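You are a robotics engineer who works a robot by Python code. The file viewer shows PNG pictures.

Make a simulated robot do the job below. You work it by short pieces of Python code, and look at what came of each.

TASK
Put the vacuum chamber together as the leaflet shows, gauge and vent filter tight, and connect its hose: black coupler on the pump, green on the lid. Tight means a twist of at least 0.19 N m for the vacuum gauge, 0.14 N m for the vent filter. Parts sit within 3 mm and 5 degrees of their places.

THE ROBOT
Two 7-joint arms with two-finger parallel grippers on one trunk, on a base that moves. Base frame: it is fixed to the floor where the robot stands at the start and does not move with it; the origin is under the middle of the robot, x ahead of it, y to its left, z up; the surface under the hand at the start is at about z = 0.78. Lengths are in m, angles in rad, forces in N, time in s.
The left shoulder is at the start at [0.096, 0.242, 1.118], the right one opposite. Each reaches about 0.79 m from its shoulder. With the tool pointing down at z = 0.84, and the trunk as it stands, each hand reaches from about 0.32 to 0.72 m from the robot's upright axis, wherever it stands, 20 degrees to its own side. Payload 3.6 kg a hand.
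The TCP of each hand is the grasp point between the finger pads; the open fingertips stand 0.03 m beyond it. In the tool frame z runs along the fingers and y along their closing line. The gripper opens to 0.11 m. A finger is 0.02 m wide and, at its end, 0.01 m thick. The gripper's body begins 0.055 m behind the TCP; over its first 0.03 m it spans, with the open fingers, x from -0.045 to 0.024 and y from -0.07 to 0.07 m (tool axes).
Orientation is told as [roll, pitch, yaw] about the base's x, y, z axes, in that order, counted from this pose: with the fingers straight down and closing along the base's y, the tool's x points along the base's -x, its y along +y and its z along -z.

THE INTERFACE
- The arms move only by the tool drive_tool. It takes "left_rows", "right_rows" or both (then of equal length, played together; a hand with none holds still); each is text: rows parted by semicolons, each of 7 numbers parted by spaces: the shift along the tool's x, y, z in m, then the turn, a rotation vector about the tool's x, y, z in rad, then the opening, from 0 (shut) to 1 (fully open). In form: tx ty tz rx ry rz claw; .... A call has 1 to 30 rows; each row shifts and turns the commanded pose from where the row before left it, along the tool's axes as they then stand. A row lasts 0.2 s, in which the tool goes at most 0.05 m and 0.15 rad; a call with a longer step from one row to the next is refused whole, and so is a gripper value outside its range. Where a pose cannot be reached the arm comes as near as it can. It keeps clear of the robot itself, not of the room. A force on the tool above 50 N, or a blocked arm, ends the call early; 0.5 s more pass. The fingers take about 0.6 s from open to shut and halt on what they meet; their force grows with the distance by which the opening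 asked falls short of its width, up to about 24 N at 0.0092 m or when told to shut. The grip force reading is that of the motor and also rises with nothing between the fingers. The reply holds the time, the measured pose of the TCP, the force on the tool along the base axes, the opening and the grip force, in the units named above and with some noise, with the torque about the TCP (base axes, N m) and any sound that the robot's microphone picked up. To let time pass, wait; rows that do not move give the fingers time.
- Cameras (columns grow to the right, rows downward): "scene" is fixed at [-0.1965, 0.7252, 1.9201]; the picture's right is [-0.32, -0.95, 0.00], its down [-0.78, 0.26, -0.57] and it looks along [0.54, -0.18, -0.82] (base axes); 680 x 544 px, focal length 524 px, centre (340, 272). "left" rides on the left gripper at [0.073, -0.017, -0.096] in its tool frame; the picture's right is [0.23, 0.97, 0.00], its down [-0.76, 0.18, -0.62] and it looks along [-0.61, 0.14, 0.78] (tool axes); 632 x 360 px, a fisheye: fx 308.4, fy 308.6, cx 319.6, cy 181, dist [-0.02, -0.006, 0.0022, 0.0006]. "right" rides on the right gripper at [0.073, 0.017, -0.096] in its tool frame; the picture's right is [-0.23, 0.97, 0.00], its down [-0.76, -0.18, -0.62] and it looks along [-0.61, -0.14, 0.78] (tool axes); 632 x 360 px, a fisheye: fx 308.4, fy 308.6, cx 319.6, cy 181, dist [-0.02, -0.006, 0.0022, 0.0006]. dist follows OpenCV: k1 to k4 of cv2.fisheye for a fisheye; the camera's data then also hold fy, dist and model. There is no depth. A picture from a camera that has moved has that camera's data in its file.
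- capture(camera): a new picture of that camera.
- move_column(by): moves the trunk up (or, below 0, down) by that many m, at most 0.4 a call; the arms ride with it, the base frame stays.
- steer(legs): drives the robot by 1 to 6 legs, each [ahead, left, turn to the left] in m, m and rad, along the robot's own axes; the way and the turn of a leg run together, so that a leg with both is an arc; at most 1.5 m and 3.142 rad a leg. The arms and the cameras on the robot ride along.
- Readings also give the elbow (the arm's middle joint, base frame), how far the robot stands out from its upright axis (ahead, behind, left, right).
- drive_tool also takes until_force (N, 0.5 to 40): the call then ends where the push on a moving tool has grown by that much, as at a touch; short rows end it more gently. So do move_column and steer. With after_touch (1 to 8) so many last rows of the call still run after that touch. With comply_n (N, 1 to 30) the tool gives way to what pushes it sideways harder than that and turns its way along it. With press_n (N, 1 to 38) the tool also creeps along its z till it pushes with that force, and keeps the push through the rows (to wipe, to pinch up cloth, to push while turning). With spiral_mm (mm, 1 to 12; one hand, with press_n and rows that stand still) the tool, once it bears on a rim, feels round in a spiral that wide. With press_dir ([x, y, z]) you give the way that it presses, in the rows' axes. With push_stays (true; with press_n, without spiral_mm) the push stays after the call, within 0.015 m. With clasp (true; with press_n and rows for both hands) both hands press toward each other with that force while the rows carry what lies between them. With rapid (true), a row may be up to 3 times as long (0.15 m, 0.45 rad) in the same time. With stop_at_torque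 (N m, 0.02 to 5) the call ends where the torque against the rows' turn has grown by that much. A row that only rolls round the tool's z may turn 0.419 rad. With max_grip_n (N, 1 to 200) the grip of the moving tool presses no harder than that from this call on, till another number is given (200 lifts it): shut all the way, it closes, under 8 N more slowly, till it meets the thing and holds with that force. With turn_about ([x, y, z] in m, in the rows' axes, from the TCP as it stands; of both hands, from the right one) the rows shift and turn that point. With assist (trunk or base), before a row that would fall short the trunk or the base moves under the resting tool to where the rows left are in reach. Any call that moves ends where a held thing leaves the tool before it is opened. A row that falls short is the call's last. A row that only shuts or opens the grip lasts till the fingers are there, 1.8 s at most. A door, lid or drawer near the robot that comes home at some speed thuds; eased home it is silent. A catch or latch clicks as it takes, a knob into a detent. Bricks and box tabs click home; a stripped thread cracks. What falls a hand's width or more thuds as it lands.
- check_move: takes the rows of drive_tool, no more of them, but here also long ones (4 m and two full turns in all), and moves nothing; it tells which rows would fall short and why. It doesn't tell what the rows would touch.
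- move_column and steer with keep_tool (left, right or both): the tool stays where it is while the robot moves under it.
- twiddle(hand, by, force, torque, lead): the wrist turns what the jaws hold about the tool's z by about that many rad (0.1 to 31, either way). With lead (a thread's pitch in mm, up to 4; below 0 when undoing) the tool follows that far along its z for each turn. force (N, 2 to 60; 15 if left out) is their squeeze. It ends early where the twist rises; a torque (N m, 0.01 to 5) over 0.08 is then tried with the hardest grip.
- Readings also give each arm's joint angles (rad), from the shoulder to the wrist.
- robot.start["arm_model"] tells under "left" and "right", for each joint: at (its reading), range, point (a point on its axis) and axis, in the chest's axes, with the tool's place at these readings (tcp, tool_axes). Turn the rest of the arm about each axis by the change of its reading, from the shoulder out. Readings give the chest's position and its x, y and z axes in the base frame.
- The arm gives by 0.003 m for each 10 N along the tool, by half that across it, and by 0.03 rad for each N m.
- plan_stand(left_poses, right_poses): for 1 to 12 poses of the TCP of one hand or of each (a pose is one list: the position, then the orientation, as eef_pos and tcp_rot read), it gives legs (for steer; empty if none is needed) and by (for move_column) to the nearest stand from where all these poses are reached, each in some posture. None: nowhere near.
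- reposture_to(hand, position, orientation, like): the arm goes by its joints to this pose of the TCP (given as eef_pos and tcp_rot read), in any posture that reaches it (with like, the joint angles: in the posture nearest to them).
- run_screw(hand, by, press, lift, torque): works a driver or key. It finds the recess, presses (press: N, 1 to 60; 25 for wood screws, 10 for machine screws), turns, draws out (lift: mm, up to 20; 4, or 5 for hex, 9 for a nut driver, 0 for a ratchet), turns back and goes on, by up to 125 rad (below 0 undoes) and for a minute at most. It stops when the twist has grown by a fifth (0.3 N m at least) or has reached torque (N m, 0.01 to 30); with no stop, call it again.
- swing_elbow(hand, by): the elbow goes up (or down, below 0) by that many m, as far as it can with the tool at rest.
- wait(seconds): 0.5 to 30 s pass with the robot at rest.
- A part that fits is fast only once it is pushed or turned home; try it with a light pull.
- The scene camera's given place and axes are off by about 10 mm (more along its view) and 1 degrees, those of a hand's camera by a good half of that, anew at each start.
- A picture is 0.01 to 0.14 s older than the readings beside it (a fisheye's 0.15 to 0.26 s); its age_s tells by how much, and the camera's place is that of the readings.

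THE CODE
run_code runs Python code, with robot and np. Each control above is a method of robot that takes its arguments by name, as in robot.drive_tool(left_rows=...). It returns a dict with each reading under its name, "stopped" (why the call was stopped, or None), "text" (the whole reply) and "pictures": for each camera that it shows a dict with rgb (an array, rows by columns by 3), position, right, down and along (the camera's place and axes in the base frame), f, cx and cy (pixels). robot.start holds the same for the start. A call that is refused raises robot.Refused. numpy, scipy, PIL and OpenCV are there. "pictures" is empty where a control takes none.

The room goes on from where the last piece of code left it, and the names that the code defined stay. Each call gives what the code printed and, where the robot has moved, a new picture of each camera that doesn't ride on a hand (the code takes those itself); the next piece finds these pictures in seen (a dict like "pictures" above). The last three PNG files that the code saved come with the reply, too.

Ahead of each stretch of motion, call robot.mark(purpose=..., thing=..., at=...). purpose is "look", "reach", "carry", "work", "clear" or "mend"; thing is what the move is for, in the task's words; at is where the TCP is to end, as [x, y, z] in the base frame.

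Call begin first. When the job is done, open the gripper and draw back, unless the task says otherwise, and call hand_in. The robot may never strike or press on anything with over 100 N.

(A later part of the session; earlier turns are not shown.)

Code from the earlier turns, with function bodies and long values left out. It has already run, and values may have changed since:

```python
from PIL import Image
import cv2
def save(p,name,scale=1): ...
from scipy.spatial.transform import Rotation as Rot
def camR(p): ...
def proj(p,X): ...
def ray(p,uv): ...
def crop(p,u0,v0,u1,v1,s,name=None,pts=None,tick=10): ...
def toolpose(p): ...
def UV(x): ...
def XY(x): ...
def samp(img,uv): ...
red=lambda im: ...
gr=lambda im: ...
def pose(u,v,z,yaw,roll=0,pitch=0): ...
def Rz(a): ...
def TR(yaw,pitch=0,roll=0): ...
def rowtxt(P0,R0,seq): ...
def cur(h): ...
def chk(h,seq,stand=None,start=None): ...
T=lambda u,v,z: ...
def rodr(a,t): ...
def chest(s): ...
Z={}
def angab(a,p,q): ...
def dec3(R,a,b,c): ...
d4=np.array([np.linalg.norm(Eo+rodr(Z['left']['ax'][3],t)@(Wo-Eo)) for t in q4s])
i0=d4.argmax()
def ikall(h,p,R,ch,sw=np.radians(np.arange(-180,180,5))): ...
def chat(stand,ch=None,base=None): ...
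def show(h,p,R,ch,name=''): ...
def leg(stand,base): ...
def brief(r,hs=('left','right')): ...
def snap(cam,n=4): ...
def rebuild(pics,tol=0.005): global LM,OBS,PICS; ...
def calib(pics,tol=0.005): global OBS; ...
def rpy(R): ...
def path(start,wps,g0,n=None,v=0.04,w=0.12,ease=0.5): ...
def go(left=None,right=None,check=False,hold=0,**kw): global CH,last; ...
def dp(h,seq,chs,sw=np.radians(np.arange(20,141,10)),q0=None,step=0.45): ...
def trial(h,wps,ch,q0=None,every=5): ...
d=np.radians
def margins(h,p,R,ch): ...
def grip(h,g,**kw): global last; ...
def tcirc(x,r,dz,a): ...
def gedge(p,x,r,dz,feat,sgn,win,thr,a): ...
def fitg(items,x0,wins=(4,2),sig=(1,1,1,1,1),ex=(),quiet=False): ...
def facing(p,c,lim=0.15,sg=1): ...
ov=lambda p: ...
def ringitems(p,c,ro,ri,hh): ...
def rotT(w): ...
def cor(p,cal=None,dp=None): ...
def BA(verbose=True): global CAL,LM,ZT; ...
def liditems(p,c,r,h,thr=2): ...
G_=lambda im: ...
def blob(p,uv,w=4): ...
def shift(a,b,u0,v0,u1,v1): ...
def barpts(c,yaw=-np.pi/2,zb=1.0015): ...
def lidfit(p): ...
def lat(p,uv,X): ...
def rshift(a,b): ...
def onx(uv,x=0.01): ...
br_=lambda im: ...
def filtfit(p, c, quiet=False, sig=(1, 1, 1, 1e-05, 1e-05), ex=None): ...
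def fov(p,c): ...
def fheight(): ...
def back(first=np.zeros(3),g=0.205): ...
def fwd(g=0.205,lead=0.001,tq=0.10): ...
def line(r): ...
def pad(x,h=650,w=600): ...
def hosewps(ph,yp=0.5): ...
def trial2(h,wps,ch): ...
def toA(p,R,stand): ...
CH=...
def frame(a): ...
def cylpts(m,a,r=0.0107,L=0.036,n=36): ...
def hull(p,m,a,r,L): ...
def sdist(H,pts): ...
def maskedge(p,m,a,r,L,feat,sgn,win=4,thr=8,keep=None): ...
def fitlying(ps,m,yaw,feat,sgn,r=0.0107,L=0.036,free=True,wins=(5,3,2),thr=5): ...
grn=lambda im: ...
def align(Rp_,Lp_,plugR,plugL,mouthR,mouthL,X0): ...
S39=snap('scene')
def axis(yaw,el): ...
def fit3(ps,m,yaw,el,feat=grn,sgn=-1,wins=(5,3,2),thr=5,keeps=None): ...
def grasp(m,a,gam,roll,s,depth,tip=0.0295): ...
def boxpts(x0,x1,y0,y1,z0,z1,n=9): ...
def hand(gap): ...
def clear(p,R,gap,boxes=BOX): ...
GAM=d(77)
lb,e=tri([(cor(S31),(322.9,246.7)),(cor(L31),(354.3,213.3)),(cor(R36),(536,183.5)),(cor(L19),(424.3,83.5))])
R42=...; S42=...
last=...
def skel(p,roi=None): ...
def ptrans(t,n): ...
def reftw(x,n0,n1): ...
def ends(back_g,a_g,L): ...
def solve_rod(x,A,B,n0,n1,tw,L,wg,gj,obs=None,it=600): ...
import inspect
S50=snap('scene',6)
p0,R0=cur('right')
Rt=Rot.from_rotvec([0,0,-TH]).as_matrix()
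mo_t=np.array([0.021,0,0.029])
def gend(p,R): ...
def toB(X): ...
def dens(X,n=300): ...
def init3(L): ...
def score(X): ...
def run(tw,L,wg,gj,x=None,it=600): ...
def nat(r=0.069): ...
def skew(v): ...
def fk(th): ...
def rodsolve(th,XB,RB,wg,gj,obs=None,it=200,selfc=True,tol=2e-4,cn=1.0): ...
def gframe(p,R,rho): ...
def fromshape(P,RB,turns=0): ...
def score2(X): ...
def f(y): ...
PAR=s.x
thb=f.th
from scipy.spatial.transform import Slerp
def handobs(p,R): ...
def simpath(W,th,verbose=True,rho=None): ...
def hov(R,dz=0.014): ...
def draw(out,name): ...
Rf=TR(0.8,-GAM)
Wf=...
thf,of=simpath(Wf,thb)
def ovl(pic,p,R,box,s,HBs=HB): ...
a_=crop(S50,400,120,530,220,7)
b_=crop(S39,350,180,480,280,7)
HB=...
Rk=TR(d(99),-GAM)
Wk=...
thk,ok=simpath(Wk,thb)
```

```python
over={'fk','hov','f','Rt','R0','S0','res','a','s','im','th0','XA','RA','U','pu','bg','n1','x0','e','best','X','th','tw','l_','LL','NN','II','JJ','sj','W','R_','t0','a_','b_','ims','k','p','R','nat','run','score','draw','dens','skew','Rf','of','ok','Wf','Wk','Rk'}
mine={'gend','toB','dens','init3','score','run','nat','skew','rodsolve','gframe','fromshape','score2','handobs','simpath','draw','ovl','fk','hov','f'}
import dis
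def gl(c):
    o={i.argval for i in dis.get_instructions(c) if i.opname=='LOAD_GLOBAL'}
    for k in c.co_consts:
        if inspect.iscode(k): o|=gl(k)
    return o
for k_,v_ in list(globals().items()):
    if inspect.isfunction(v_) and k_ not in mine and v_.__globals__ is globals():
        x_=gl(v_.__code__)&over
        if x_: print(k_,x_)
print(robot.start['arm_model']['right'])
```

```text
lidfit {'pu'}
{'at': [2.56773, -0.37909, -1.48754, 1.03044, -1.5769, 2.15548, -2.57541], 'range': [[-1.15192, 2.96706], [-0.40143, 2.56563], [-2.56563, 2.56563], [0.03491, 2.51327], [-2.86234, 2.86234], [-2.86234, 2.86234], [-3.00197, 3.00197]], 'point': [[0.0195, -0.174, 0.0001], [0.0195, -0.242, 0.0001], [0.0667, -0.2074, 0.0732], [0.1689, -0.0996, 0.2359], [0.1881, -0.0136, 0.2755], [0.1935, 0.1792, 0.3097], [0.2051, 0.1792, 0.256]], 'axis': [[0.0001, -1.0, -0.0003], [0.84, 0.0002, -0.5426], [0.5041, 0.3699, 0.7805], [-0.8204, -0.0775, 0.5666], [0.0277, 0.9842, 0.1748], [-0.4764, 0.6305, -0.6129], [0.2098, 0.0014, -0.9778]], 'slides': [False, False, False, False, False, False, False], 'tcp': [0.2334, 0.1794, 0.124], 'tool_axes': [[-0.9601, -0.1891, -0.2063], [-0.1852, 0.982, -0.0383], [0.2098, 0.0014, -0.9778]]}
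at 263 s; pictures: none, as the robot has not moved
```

```python
print('max wrist distance',d4[i0])
for p_,R_ in Wk:
    z=Z['right']; pc=CH[1].T@(p_-CH[0]); Wd=np.linalg.norm(pc-0.19*(CH[1].T@R_)[:,2]-z['S'])
    sol=[o for o in ikall('right',p_,R_,CH) if o[1]==(1,0) and o[3]>0.1 and 0<o[0]<150]
    txt=''
    if sol:
        for o in (sol[0],sol[len(sol)//2],sol[-1]): txt+='\n     sw %.0f q %s el %s'%(o[0],np.round(o[2],2),np.round(UV(o[4]),3))
    print(np.round(UV(p_),3),'wrist dist',round(Wd,3),txt)
```

```text
max wrist distance 0.6028009277077746
[ 0.63  -0.132  1.05 ] wrist dist 0.285 
     sw 5 q [ 0.8  -0.1  -0.31  2.35  1.05 -2.48  1.06] el [ 0.404 -0.237  0.876]
     sw 75 q [ 1.54  0.72 -1.19  2.35  1.2  -1.75  1.7 ] el [ 0.457 -0.464  1.07 ]
     sw 140 q [ 2.72  0.44 -2.46  2.35  0.81 -0.91  2.36] el [ 0.401 -0.393  1.339]
[ 0.715 -0.085  1.068] wrist dist 0.407 
     sw 5 q [ 0.96 -0.01 -0.14  1.86  1.39 -1.84  0.23] el [ 0.443 -0.269  0.909]
     sw 65 q [ 1.4   0.66 -1.    1.86  1.46 -0.91  0.37] el [ 0.458 -0.45   1.036]
     sw 120 q [ 2.33  0.63 -2.22  1.86  0.12 -0.05  1.85] el [ 0.447 -0.443  1.241]
[0.757 0.    1.078] wrist dist 0.518 
     sw 5 q [ 1.19 -0.11 -0.18  1.27  1.68 -1.67 -0.28] el [ 0.483 -0.238  0.969]
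     sw 60 q [ 1.49  0.33 -1.02  1.27  2.21 -0.95 -0.53] el [ 0.505 -0.357  1.046]
     sw 140 q [ 2.26  0.21 -2.44  1.27 -2.   -0.81 -1.79] el [ 0.495 -0.323  1.241]
[0.755 0.08  1.078] wrist dist 0.565 
     sw 5 q [ 1.34 -0.25 -0.21  0.91  1.76 -1.6  -0.53] el [ 0.495 -0.196  1.015]
     sw 60 q [ 1.57  0.07 -1.07  0.91  2.47 -1.08 -0.79] el [ 0.52  -0.274  1.067]
     sw 145 q [ 2.14 -0.05 -2.46  0.91 -1.95 -1.06 -1.59] el [ 0.51  -0.245  1.206]
[0.731 0.13  1.07 ] wrist dist 0.584 
     sw 15 q [ 1.44 -0.29 -0.38  0.69  1.95 -1.54 -0.69] el [ 0.499 -0.179  1.044]
     sw 60 q [ 1.61 -0.1  -1.09  0.69  2.61 -1.22 -0.89] el [ 0.516 -0.221  1.078]
     sw 145 q [ 2.05 -0.19 -2.45  0.69 -1.97 -1.21 -1.46] el [ 0.509 -0.2    1.177]
[0.713 0.149 1.057] wrist dist 0.585 
     sw 20 q [ 1.43 -0.3  -0.48  0.68  2.03 -1.51 -0.73] el [ 0.496 -0.174  1.04 ]
     sw 65 q [ 1.62 -0.13 -1.19  0.68  2.71 -1.21 -0.96] el [ 0.514 -0.211  1.078]
     sw 145 q [ 2.03 -0.23 -2.45  0.68 -1.96 -1.23 -1.47] el [ 0.507 -0.188  1.169]
[0.713 0.149 1.027] wrist dist 0.587 
     sw 20 q [ 1.39 -0.29 -0.5   0.66  2.04 -1.49 -0.8 ] el [ 0.492 -0.174  1.028]
     sw 60 q [ 1.55 -0.15 -1.13  0.66  2.64 -1.23 -0.99] el [ 0.51  -0.206  1.059]
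     sw 140 q [ 1.95 -0.23 -2.4   0.66 -2.05 -1.21 -1.51] el [ 0.51  -0.189  1.146]
at 263 s; pictures: none, as the robot has not moved
```

```python
robot.mark(purpose='carry',thing='green coupler onto the plug of the lid',at=[float(x) for x in Wk[-1][0]])
r=go(right=[(p,R,0) for p,R in Wk[1:-1]],v=0.032,w=0.11,ease=0.7,hold=1)
print(r['stopped']); print(r['right_joint angles'], np.round(UV(np.array(r['right_elbow'])),3))
R51=snap('right',6); L51=snap('left',6); S51=snap('scene',6)
save(R51,'r.png',2); save(L51,'l.png',2); crop(S51,230,90,530,340,3,'s.png',tick=20)
```

```text
t 267.7 stopped None {}
  right [0.7127 0.1504 1.0576] rot [-0.006 -1.342  1.728] F [0.3 0.1 0.3] M [-0.01 -0.   -0.01] gap 0.0212 grip 23.7 q [1.508, -0.195, -0.838, 0.691, 2.342, -1.333, -0.819]
   at [0.7133 0.1498 1.0583] err mm [-0.   1.1  1.6] rot err [ 0.001 -0.003 -0.004]
None
[1.508, -0.195, -0.838, 0.691, 2.342, -1.333, -0.819] [ 0.505 -0.197  1.057]
at 268 s; pictures: scene, r.png, l.png, s.png
```

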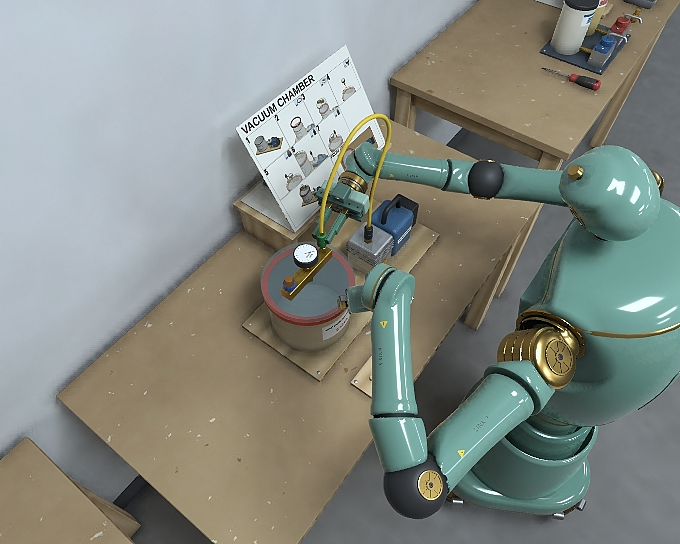

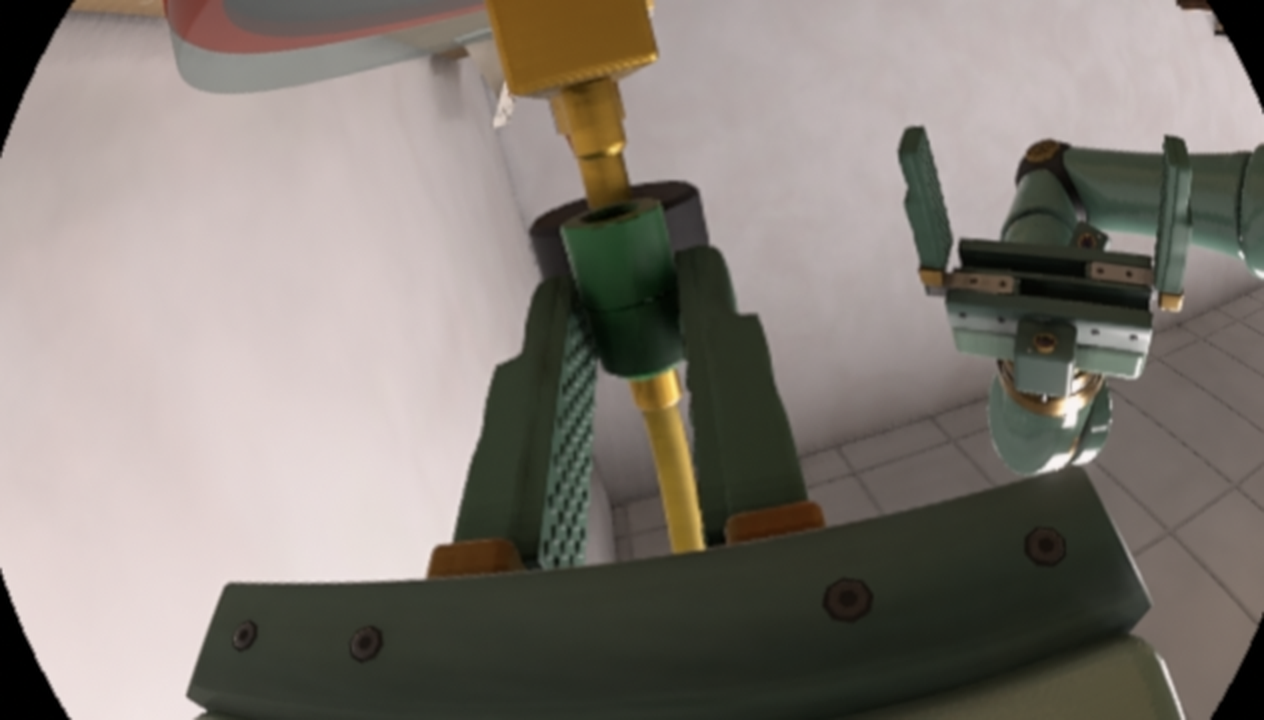

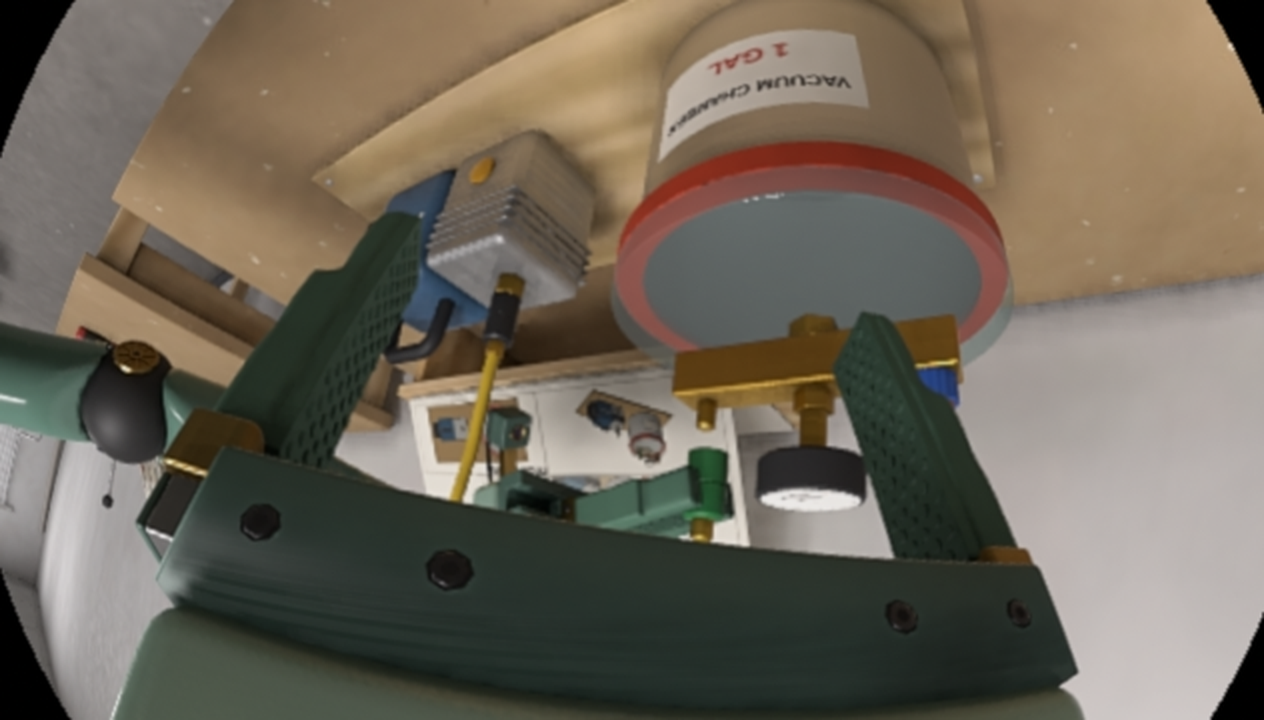

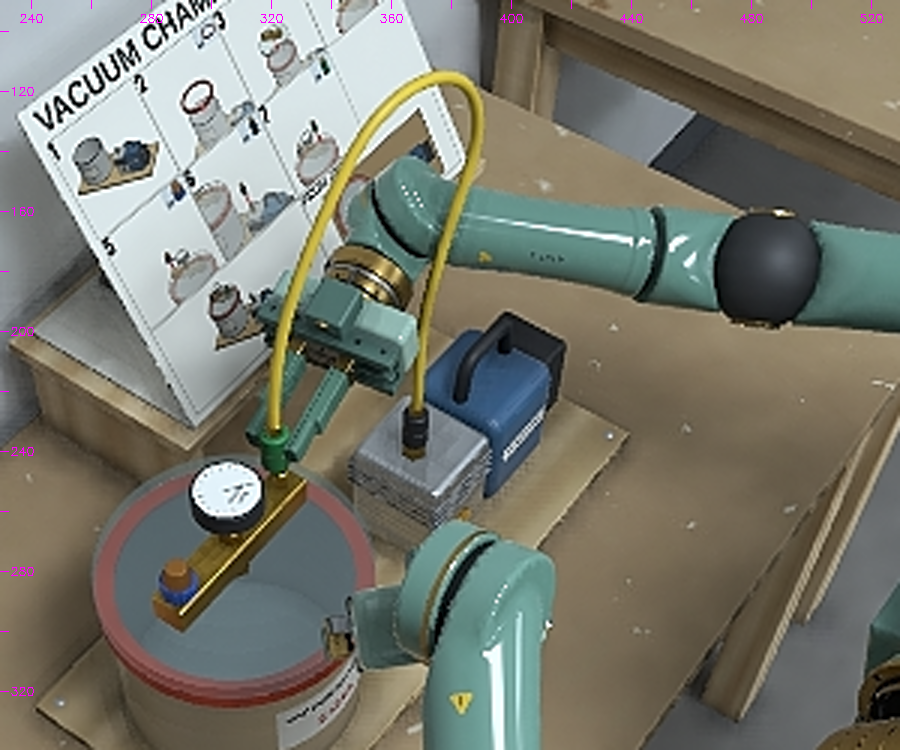

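```python
R51=snap('right',10); L51=snap('left',10)
a_=crop(R51,265,30,355,200,6,None,tick=5); b_=crop(L51,330,190,380,275,12,None,tick=5)
Image.fromarray(np.hstack([a_,b_])).save('al.png')
p1,R1_=toolpose(R51)
xg,cg=fit3([cor(R51),cor(L51)],p1+R1_@mo_t,0,-1.5) if False else (None,None)
```

```text
at 268 s; pictures: al.png
```

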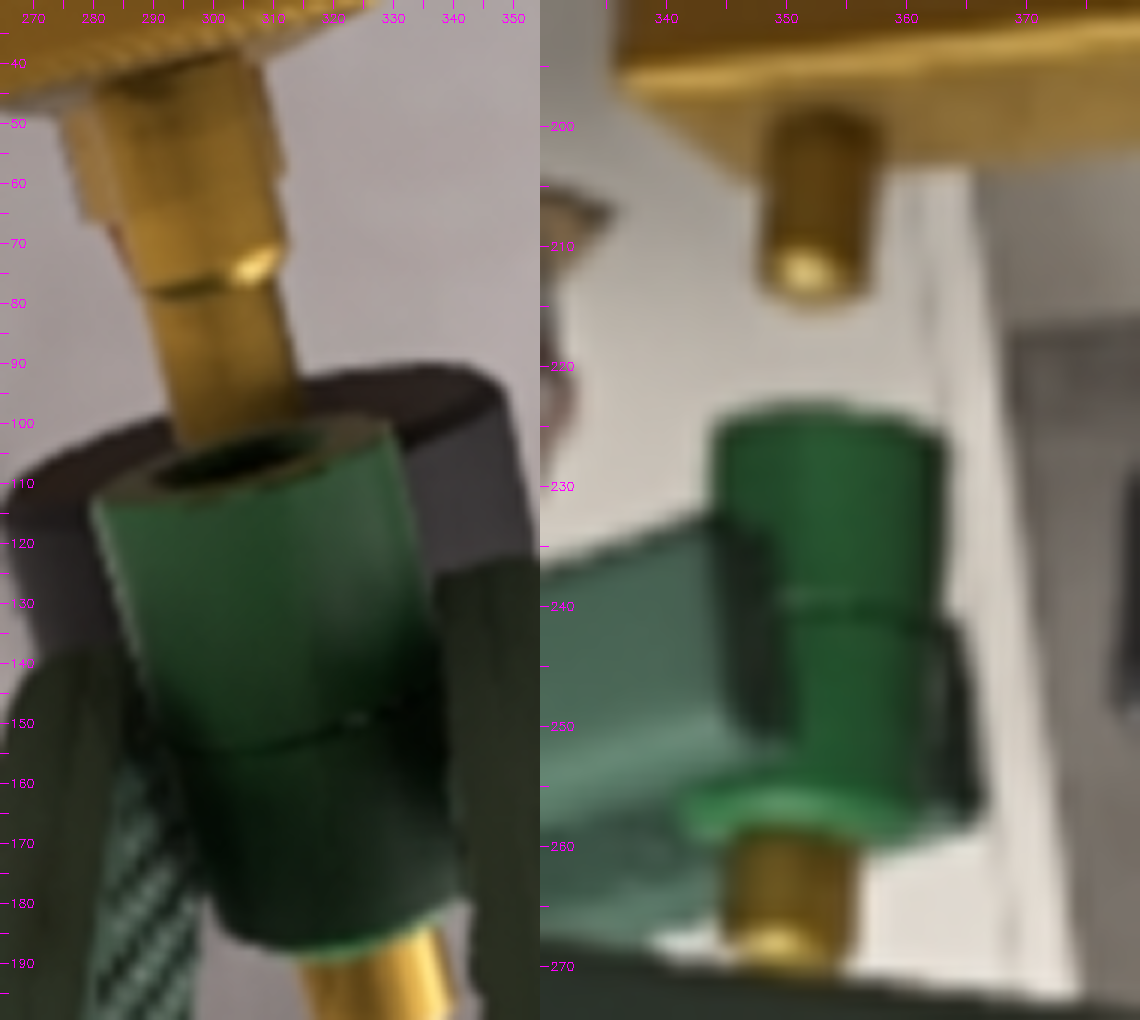

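```python
def mid_edges(p,v,u0,u1,feat,sg):
    F=cv2.GaussianBlur(feat(p['rgb'].astype(float)),(0,0),0.5); uu=np.arange(-4,4,0.05); o=[]
    for u,s_ in ((u0,sg),(u1,-sg)):
        g=lambda off: samp(F,np.c_[u+uu+off,np.full(len(uu),v)][None])[0]
        o.append(u+uu[((g(0.7)-g(-0.7))*s_).argmax()])
    return o
lum=lambda im: im.mean(2); bl_=lambda im: im[...,2]
for v in (207,209,211,212.5): e_=mid_edges(L51,v,347.8,357.5,bl_,-1); print('L plug',v,np.round(e_,2),np.mean(e_).round(2))
for v in (227,229,231): e_=mid_edges(L51,v,343.6,363.4,bl_,-1); print('L mouth',v,np.round(e_,2),np.mean(e_).round(2))
for v in (261.5,264,266): e_=mid_edges(L51,v,344.5,356,lambda im:im[...,0]-im[...,2],1); print('L ferrule',v,np.round(e_,2),np.mean(e_).round(2))
off=align(R51,L51,(300,74),(352.4,212.7),(304.7,106.2),(353.6,225.8),lb)
tb=align(R51,L51,(304.7,106.2),(353.6,225.8),(321.5,177.5),(351.1,257.5),lb); print('tilt deg',np.degrees(tb/0.035))
pb=align(R51,L51,(293,42),(353.2,200),(300,74),(352.4,212.7),lb); print('plug tilt deg',np.degrees(pb/0.016))
for nm,uvR,uvL in (('plug',(300,74),(352.4,212.7)),('mouth',(304.7,106.2),(353.6,225.8)),('back',(321.5,177.5),(351.1,257.5))):
    zs=[]
    for p_,uv in ((R51,uvR),(L51,uvL)):
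        q_=cor(p_); d_=ray(q_,uv)[0]; t_=((lb-q_['position'])[:2]@d_[:2])/(d_[:2]@d_[:2]); zs.append((q_['position']+t_*d_)[2])
    print(nm,np.round(zs,4))
print('TCP',UV(toolpose(R51)[0]))
```

```text
L plug 207 [347.9  357.55] 352.72
L plug 209 [347.8 357.3] 352.55
L plug 211 [347.6  357.15] 352.38
L plug 212.5 [347.6  357.15] 352.38
L mouth 227 [343.65 363.6 ] 353.62
L mouth 229 [343.6 363.6] 353.6
L mouth 231 [343.55 363.55] 353.55
L ferrule 261.5 [345.55 356.15] 350.85
L ferrule 264 [345.3  355.85] 350.57
L ferrule 266 [345.2 355.7] 350.45
{'plug': array([-1.2,  1.3]), 'mouth': array([0.1, 3.4])} mouth-plug mm [1.4 2.1]
{'plug': array([0.1, 3.4]), 'mouth': array([0.7, 3.7])} mouth-plug mm [0.5 0.3]
tilt deg [0.88887684 0.51638287]
{'plug': array([-1.7,  1.1]), 'mouth': array([-1.2,  1.3])} mouth-plug mm [0.4 0.2]
plug tilt deg [1.55895162 0.58000731]
plug [1.0164 1.0156]
mouth [1.0302 1.03  ]
back [1.064  1.0641]
TCP [0.7132727  0.14975745 1.05832327]
at 268 s; pictures: none, as the robot has not moved
```

```python
def rel(h,D,fr,g=0,hold=0,**kw):
    global last
    R=cur(h)[1]; t=R.T@XY(D); rows=['%.5f %.5f %.5f 0 0 0 %g'%(*(t*k),g) for k in fr]+['0 0 0 0 0 0 %g'%g]*hold
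    last=robot.drive_tool(**{h+'_rows':';'.join(rows)},**kw); brief(last,[h]); return last
r=rel('right',[-0.0014,-0.0021,-0.0105],[0.6,0.4],hold=1)
R52=snap('right',10); L52=snap('left',10)
a_=crop(R52,265,40,355,200,6,None,tick=5); b_=crop(L52,330,190,380,270,12,None,tick=5)
Image.fromarray(np.hstack([a_,b_])).save('al.png'); print(UV(toolpose(R52)[0]))
```

```text
t 268.5 stopped None {}
  right [0.7134 0.1475 1.0434] rot [-0.008 -1.342  1.728] F [-0.   0.5 -1.6] M [-0.02  0.01  0.01] gap 0.0212 grip 24.0 q [1.477, -0.185, -0.838, 0.71, 2.33, -1.328, -0.833]
[0.71337004 0.14733008 1.04440599]
at 269 s; pictures: scene, al.png
```

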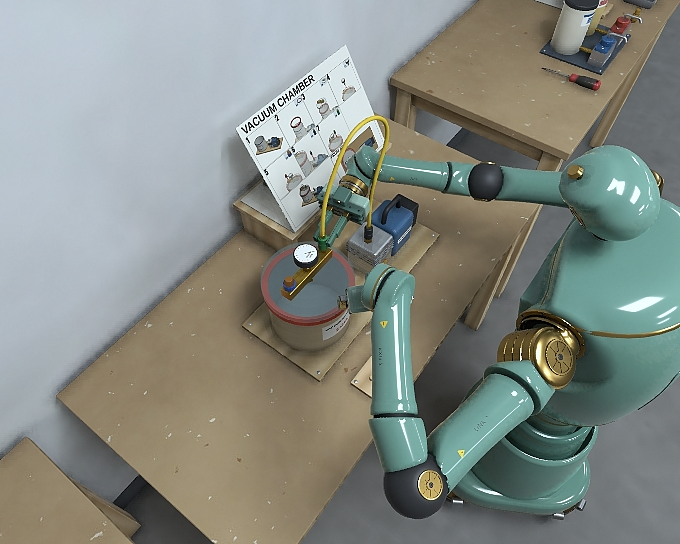

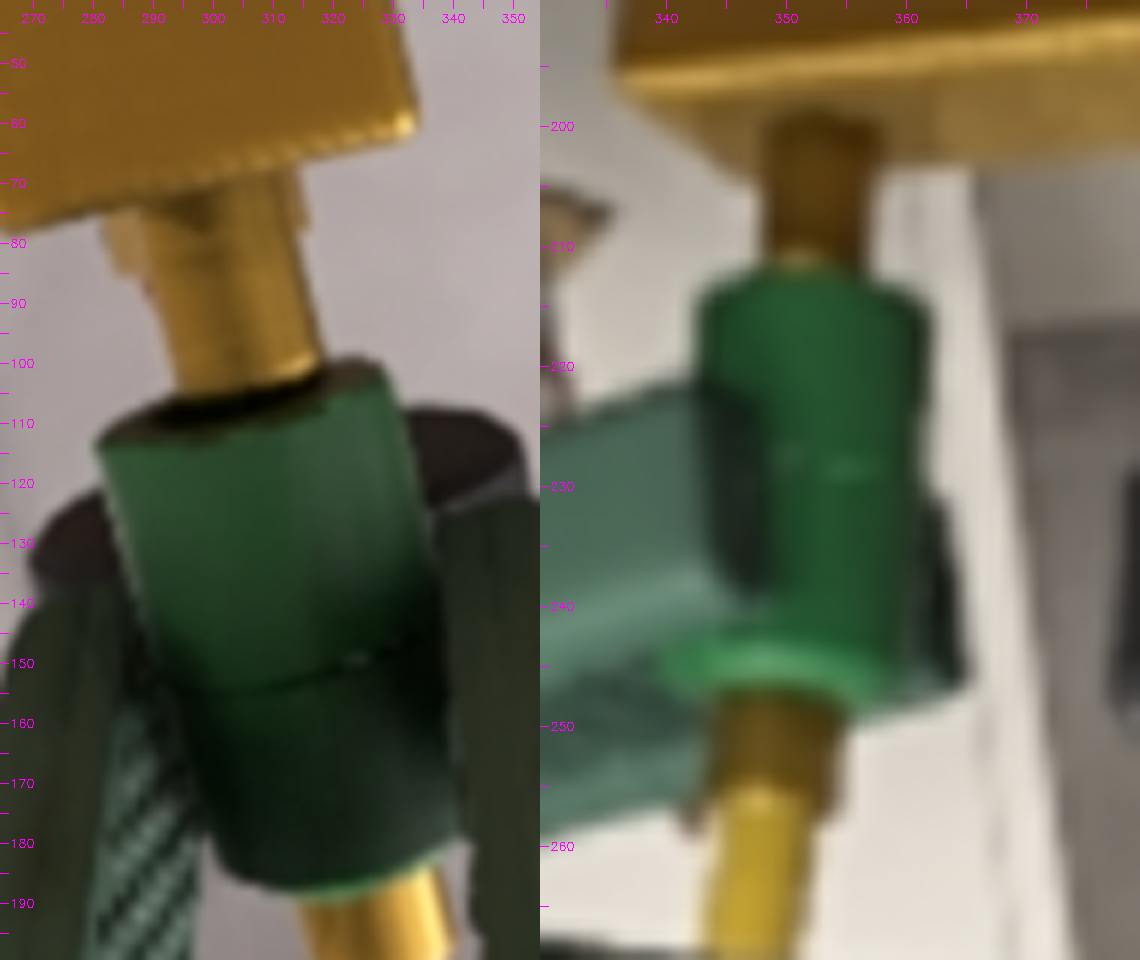

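```python
for v in (216,218,220): e_=mid_edges(L52,v,342.4,362.2,bl_,-1); print('L mouth',v,np.round(e_,2),np.mean(e_).round(2))
for v in (206,208,209.5): e_=mid_edges(L52,v,347.8,357.5,bl_,-1); print('L plug',v,np.round(e_,2),np.mean(e_).round(2))
for v in (90,94,97): e_=mid_edges(R52,v,291.5+(v-90)*0.22,316+(v-90)*0.22,bl_,-1); print('R plug',v,np.round(e_,2),np.mean(e_).round(2))
off=align(R52,L52,(304.8,97),(352.4,209.5),(304.7,106.2),(352.25,216),lb)
crop(R52,272,80,340,130,14,'al.png',tick=5,pts=[(304.7,106.2),(304.8,97)])
```

```text
L mouth 216 [342.4 362.3] 352.35
L mouth 218 [342.35 362.3 ] 352.32
L mouth 220 [342.25 362.25] 352.25
L plug 206 [347.85 357.35] 352.6
L plug 208 [347.85 357.2 ] 352.52
L plug 209.5 [347.8 357.1] 352.45
R plug 90 [290.15 316.6 ] 303.38
R plug 94 [291.63 317.58] 304.6
R plug 97 [292.44 318.44] 305.44
{'plug': array([-0.7,  0.6]), 'mouth': array([0.3, 0.6])} mouth-plug mm [1. 0.]
at 269 s; pictures: al.png
```

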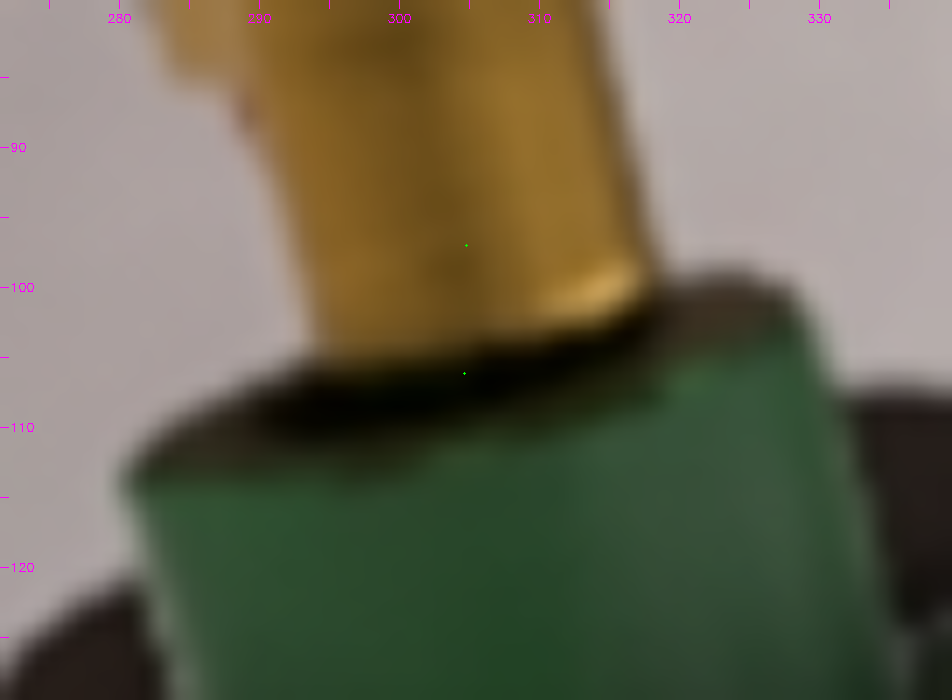

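```python
robot.mark(purpose='work',thing='push the green coupler home on the plug of the lid',at=[float(x) for x in T(0.7122,0.1474,1.028)])
Rn=cur('right')[1]
seq=[[-0.0012,0,-0.0003]]+[[0,0,-0.003]]*6
rows=';'.join('%.5f %.5f %.5f 0 0 0 0'%tuple(Rn.T@XY(x)) for x in seq)
r=robot.drive_tool(right_rows=rows,until_force=12); last=r; brief(r,['right']); print(r['text'][:200])
R53=snap('right',6); L53=snap('left',6)
a_=crop(R53,265,40,355,200,6,None,tick=5); b_=crop(L53,330,190,380,270,12,None,tick=5)
Image.fromarray(np.hstack([a_,b_])).save('al.png'); print(UV(toolpose(R53)[0])); save(L53,'l.png',2)
```

```text
t 270.2 stopped None {}
  right [0.7112 0.1473 1.0341] rot [-0.019 -1.356  1.74 ] F [-0.3 -0.1 11.7] M [ 0.27  0.02 -0.01] gap 0.0212 grip 23.8 q [1.449, -0.187, -0.826, 0.707, 2.327, -1.323, -0.866]
t: 270.2
left_eef_pos: [0.2917, 0.4998, 1.0717]
left_tcp_rot: [-0.004, -0.5, -0.155]
left_contact_force: [0.2, -0.5, -1.0]
left_ft_torque: [0.01, 0.0, -0.01]
left_finger_gap: 0.1083
left_gripper_force
[0.71183971 0.14657611 1.03339314]
at 270 s; pictures: scene, al.png, l.png
```

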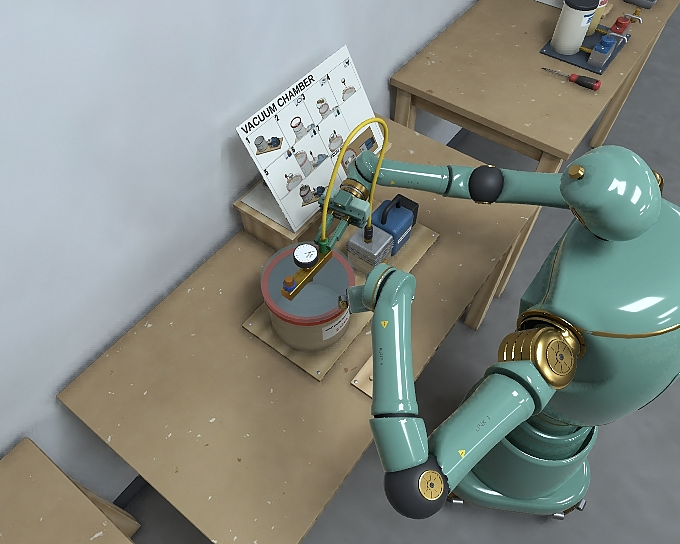

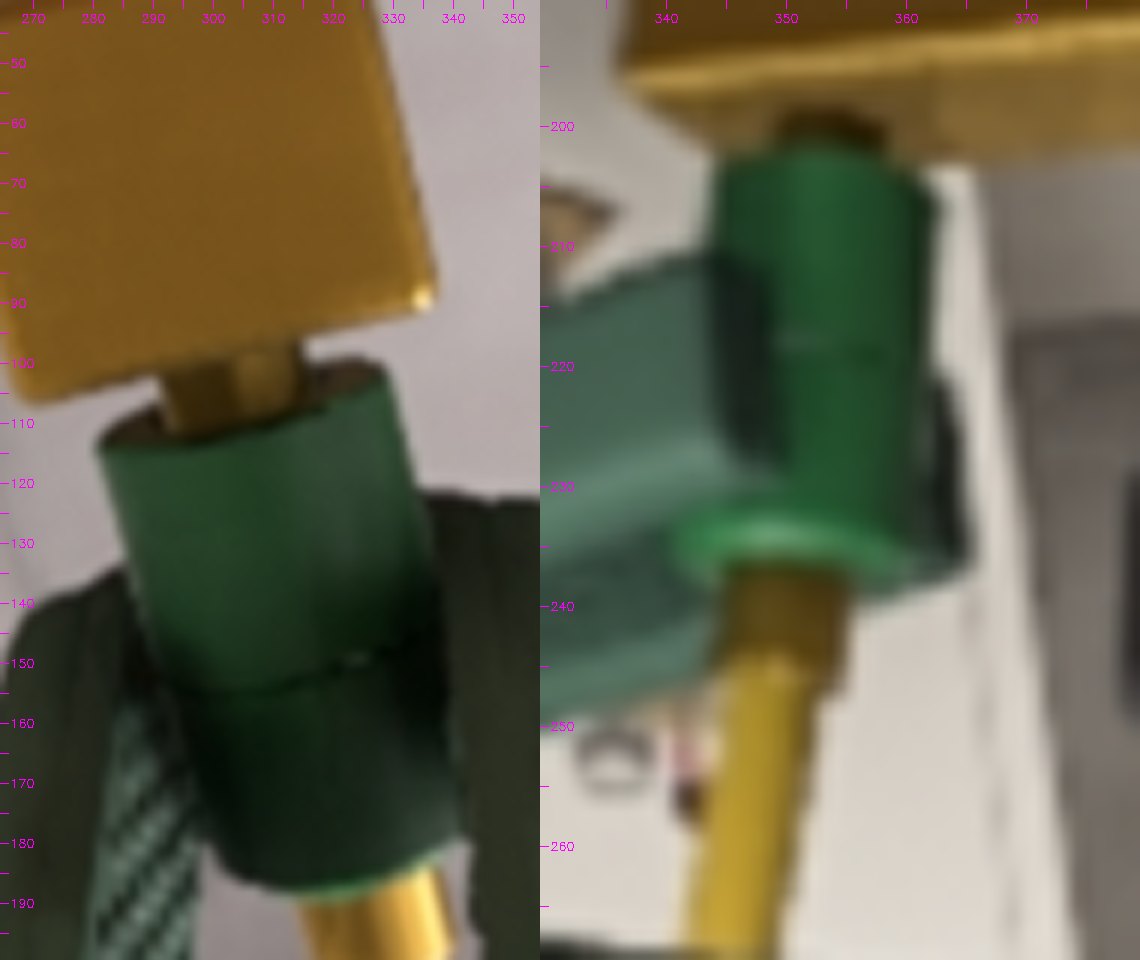

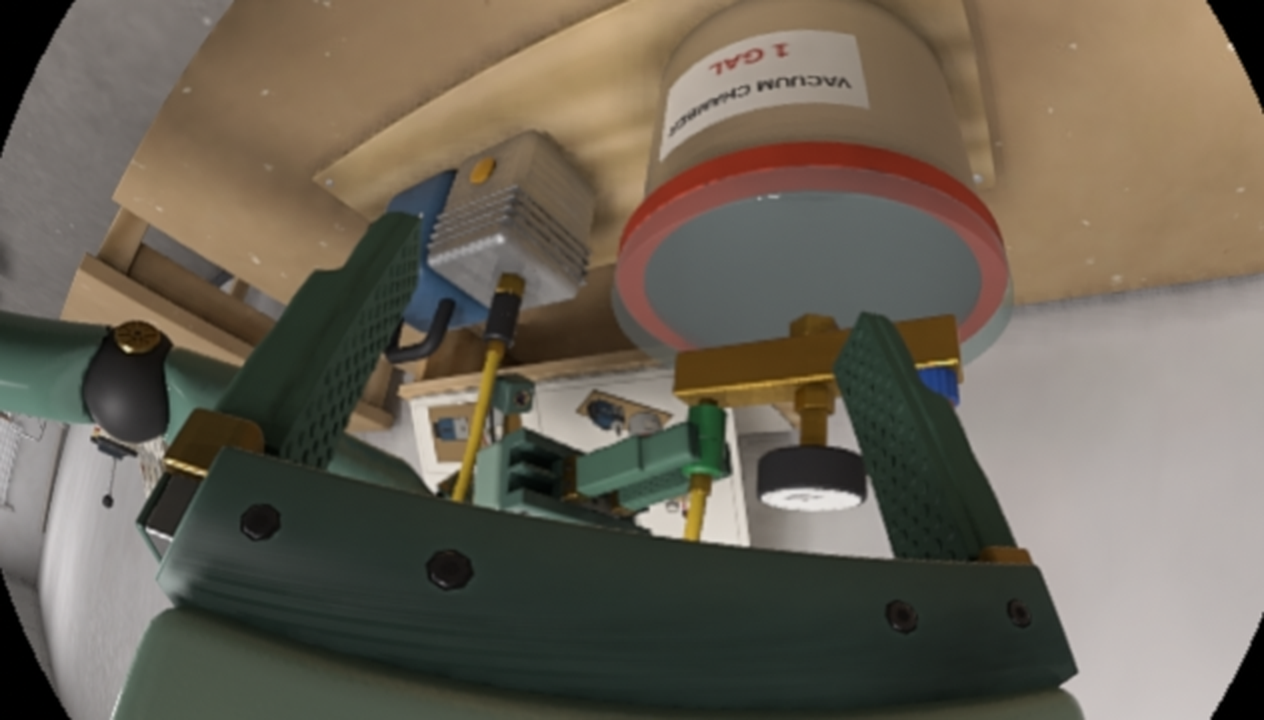

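```python
Rn=cur('right')[1]
r=robot.drive_tool(right_rows=';'.join(['0 0 0 0 0 0 0']*8),press_n=22,press_dir=[float(x) for x in np.array([0,0,-1.])@Rn]); last=r; brief(r,['right'])
print([l for l in r['text'].split('\n') if not l.startswith(('left_','right_','chest','robot x','stands','trunk'))])
R54=snap('right',6); L54=snap('left',6)
a_=crop(R54,265,40,355,200,6,None,tick=5); b_=crop(L54,330,190,380,270,12,None,tick=5)
Image.fromarray(np.hstack([a_,b_])).save('al.png'); print(UV(toolpose(R54)[0]))
```

```text
t 272.0 stopped None {'heard': 'snap'}
  right [0.711  0.1462 1.0273] rot [-0.024 -1.365  1.745] F [ 1.9  0.  20.6] M [ 0.4   0.09 -0.07] gap 0.0212 grip 23.7 q [1.436, -0.19, -0.819, 0.698, 2.327, -1.323, -0.887]
['t: 272.0', "right joints allow a turn about the tool's z of: [4.014, -2.094]", 'heard: snap']
[0.71131052 0.14697788 1.02921845]
at 272 s; pictures: scene, al.png
```

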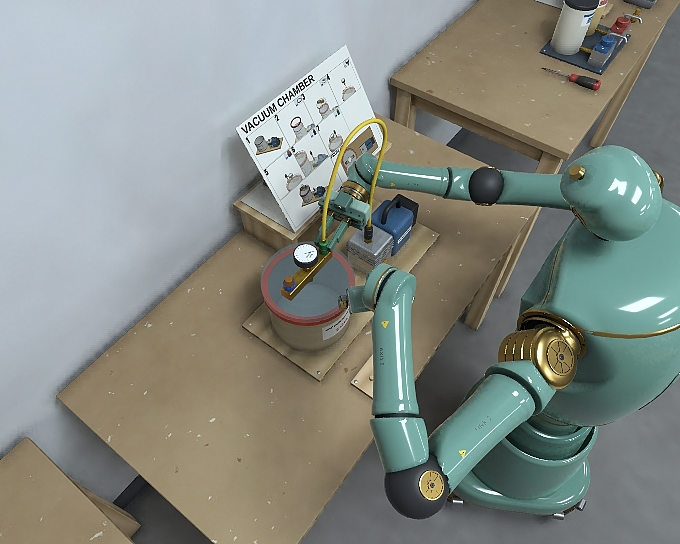

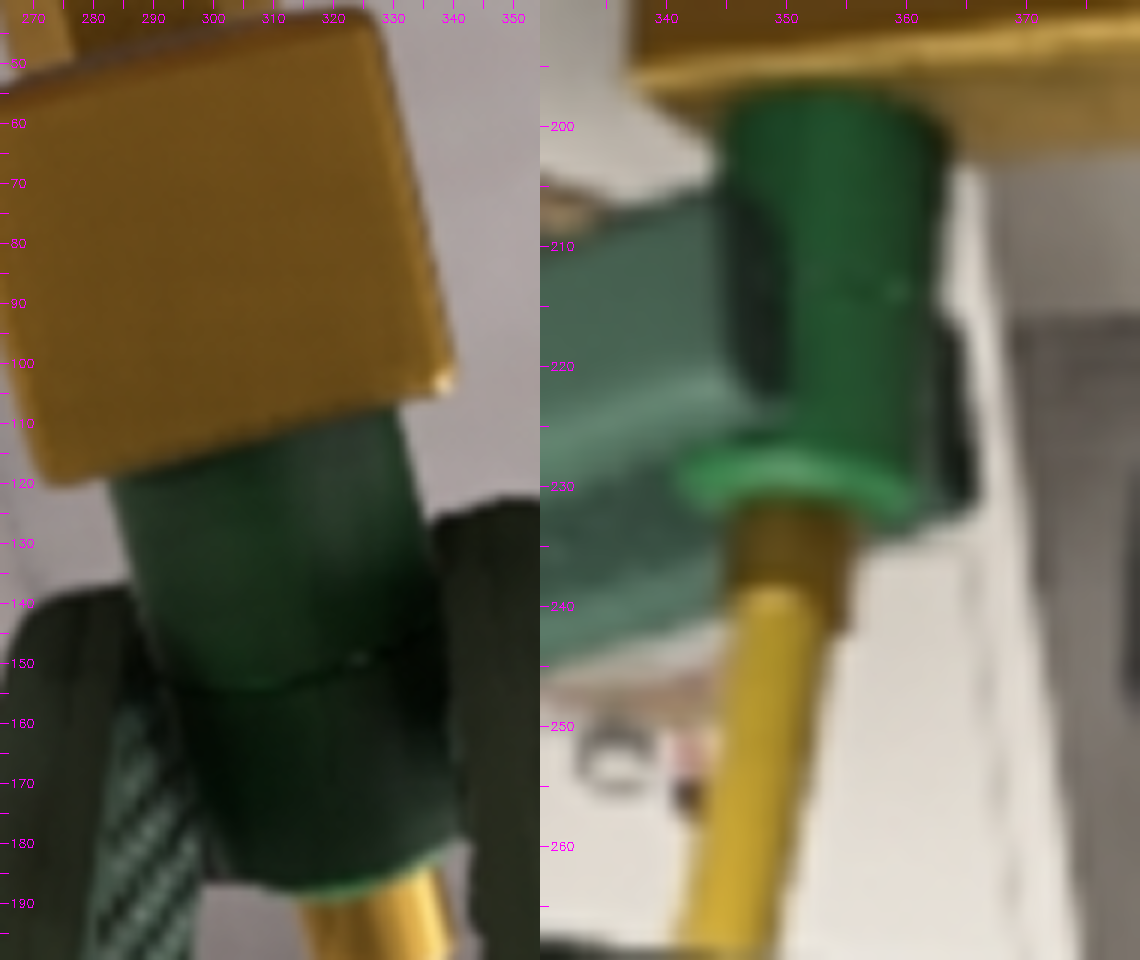

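```python
robot.mark(purpose='work',thing='light pull on the green coupler to try its catch',at=[float(x) for x in T(0.7118,0.147,1.030)])
r=rel('right',[0,0,0.0115],[0.4,0.35,0.25],hold=3)
Fz=r['right_contact_force'][2]
k_=(20.6-Fz)/0.0115; dz=float(np.clip((Fz+4.0)/k_,0,0.006)); print('stiffness',k_,'dz',dz)
if dz>0.0005: r=rel('right',[0,0,dz],[1.0],hold=3)
R55=snap('right',6); L55=snap('left',6)
a_=crop(R55,265,40,355,200,6,None,tick=5); b_=crop(L55,330,190,380,270,12,None,tick=5)
Image.fromarray(np.hstack([a_,b_])).save('al.png'); print(UV(toolpose(R55)[0]))
```

```text
t 273.3 stopped None {}
  right [0.7124 0.1477 1.0282] rot [ 0.026 -1.341  1.697] F [-3.6 -0.9 -4.3] M [0.   0.09 0.08] gap 0.0212 grip 24.0 q [1.447, -0.188, -0.827, 0.703, 2.314, -1.332, -0.852]
stiffness 2165.217391304348 dz 0.0
[0.71152284 0.14996706 1.03020783]
at 273 s; pictures: scene, al.png
```

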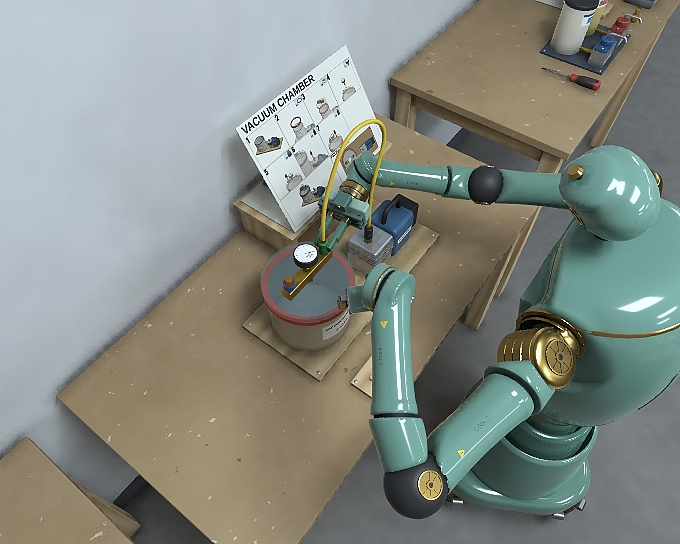

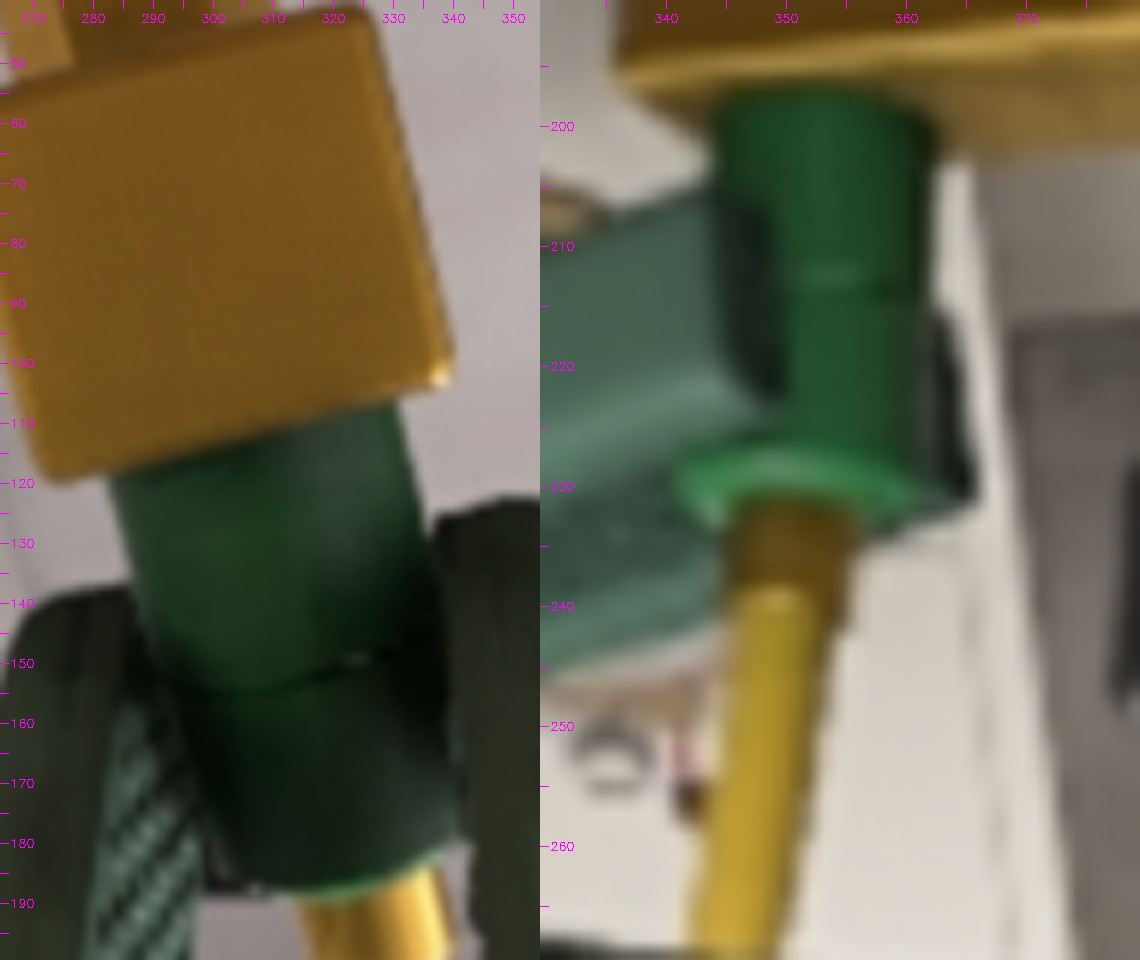

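```python
Xs=ok[-1][2]
S55=snap('scene',6)
# static hose with both ends seated and no hand
XB,RB=gframe(Wk[-1][0],Wk[-1][1],PAR[0]); ths,Xs,inf=rodsolve(thk,XB,RB,PAR[1]*100,PAR[2],cn=PAR[3]); print(Xs[:14:2].round(3))
im=crop(S55,290,100,420,270,6,None,tick=10)
for u,v in proj(cor(S55),toB(dens(Xs,120))): cv2.circle(im,(int((u-290+.5)*6),int((v-100+.5)*6)),2,(255,0,0),-1)
Image.fromarray(im).save('fit.png')
ps,Rs_=cur('right'); ps=T(0.7122,0.1478,1.0305)
Wo_=[(T(0.720,0.126,1.037),TR(d(100),-GAM),0.45),(T(0.747,0.103,1.052),TR(d(93),-GAM),0.5),(T(0.759,0.035,1.072),TR(d(82),-d(75)),0.5),(T(0.738,-0.065,1.078),TR(d(62),-d(68)),0.6),(T(0.635,-0.17,1.075),TR(d(25),-d(50)),1.0)]
seq=path((ps,Rk),Wo_,0.4,n=80); HBsave=HB.copy(); Dh=dens(Xs,200)
cg_=np.array([[0.7092,0.1722,z] for z in np.arange(1.0,1.036,0.002)])
for i,(p,R,g) in enumerate(seq):
    h=g*0.055; HB=np.vstack([HBsave[1:],[-.01,.01,h,h+.015,-.055,0.03],[-.01,.01,-h-.015,-h,-.055,0.03]])
    Q=(Dh-Rt@p)@(Rt@R); c=(HB[:,0::2]+HB[:,1::2])/2; hh=(HB[:,1::2]-HB[:,0::2])/2
    dist=lambda Q:np.linalg.norm(np.maximum(np.abs(Q[:,None]-c)-hh,0),axis=2).min(0)
    a1=dist(Q); a2=dist((cg_-Rt@p)@(Rt@R))
    if i%4==0: print(i,np.round(UV(p),3),'hose',np.round((a1-0.0045)*1000).astype(int),'coupler',round((a2.min()-0.0107)*1000,1))
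HB=HBsave; go(right=Wo_,check=True)
```

```text
[[ 0.69   0.016  0.953]
 [ 0.69   0.015  0.993]
 [ 0.69   0.012  1.033]
 [ 0.69   0.006  1.073]
 [ 0.689 -0.003  1.112]
 [ 0.689 -0.015  1.15 ]
 [ 0.688 -0.026  1.188]]
0 [0.713 0.145 1.031] hose [20 46  6 -4  4 16 19 17] coupler 10.9
4 [0.717 0.131 1.035] hose [ 5 37  9  6  8 21 21 22] coupler 14.6
8 [0.728 0.118 1.041] hose [-4 34 15 17 15 28 24 39] coupler 18.8
12 [0.744 0.107 1.05 ] hose [ 0 39 24 26 26 40 30 62] coupler 27.8
16 [0.752 0.088 1.058] hose [ 2 38 25 35 37 49 26 82] coupler 46.3
20 [0.757 0.064 1.066] hose [ 3 39 29 47 54 63 17 86] coupler 69.4
24 [0.759 0.037 1.072] hose [ 3 39 40 64 74 80 17 87] coupler 94.7
28 [0.757 0.011 1.074] hose [14 39 52 80 93 97 16 89] coupler 117.3
32 [ 0.753 -0.016  1.076] hose [ 31  45  66  97 114 115  17  92] coupler 139.8
36 [ 0.746 -0.041  1.077] hose [ 49  56  82 115 134 132  19  96] coupler 160.9
40 [ 0.739 -0.063  1.078] hose [ 63  67  96 129 151 147  23 103] coupler 178.7
44 [ 0.731 -0.081  1.078] hose [ 74  78 107 139 165 158  31 113] coupler 192.9
48 [ 0.721 -0.098  1.078] hose [ 85  89 118 150 178 169  42 124] coupler 206.4
52 [ 0.71  -0.114  1.078] hose [ 96 100 129 159 191 180  54 137] coupler 218.9
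56 [ 0.699 -0.128  1.078] hose [106 111 139 168 202 191  65 150] coupler 230.2
60 [ 0.686 -0.14   1.077] hose [116 121 148 176 213 200  76 162] coupler 240.2
64 [ 0.674 -0.15   1.077] hose [125 130 156 183 222 209  86 174] coupler 248.7
68 [ 0.662 -0.158  1.076] hose [132 138 163 189 230 216  94 184] coupler 255.7
72 [ 0.651 -0.164  1.076] hose [139 144 169 194 237 223 101 193] coupler 261.2
76 [ 0.641 -0.168  1.075] hose [144 149 174 198 242 228 107 201] coupler 265.5
15 rows: every row is in reach
at 273 s; pictures: scene, fit.png
```

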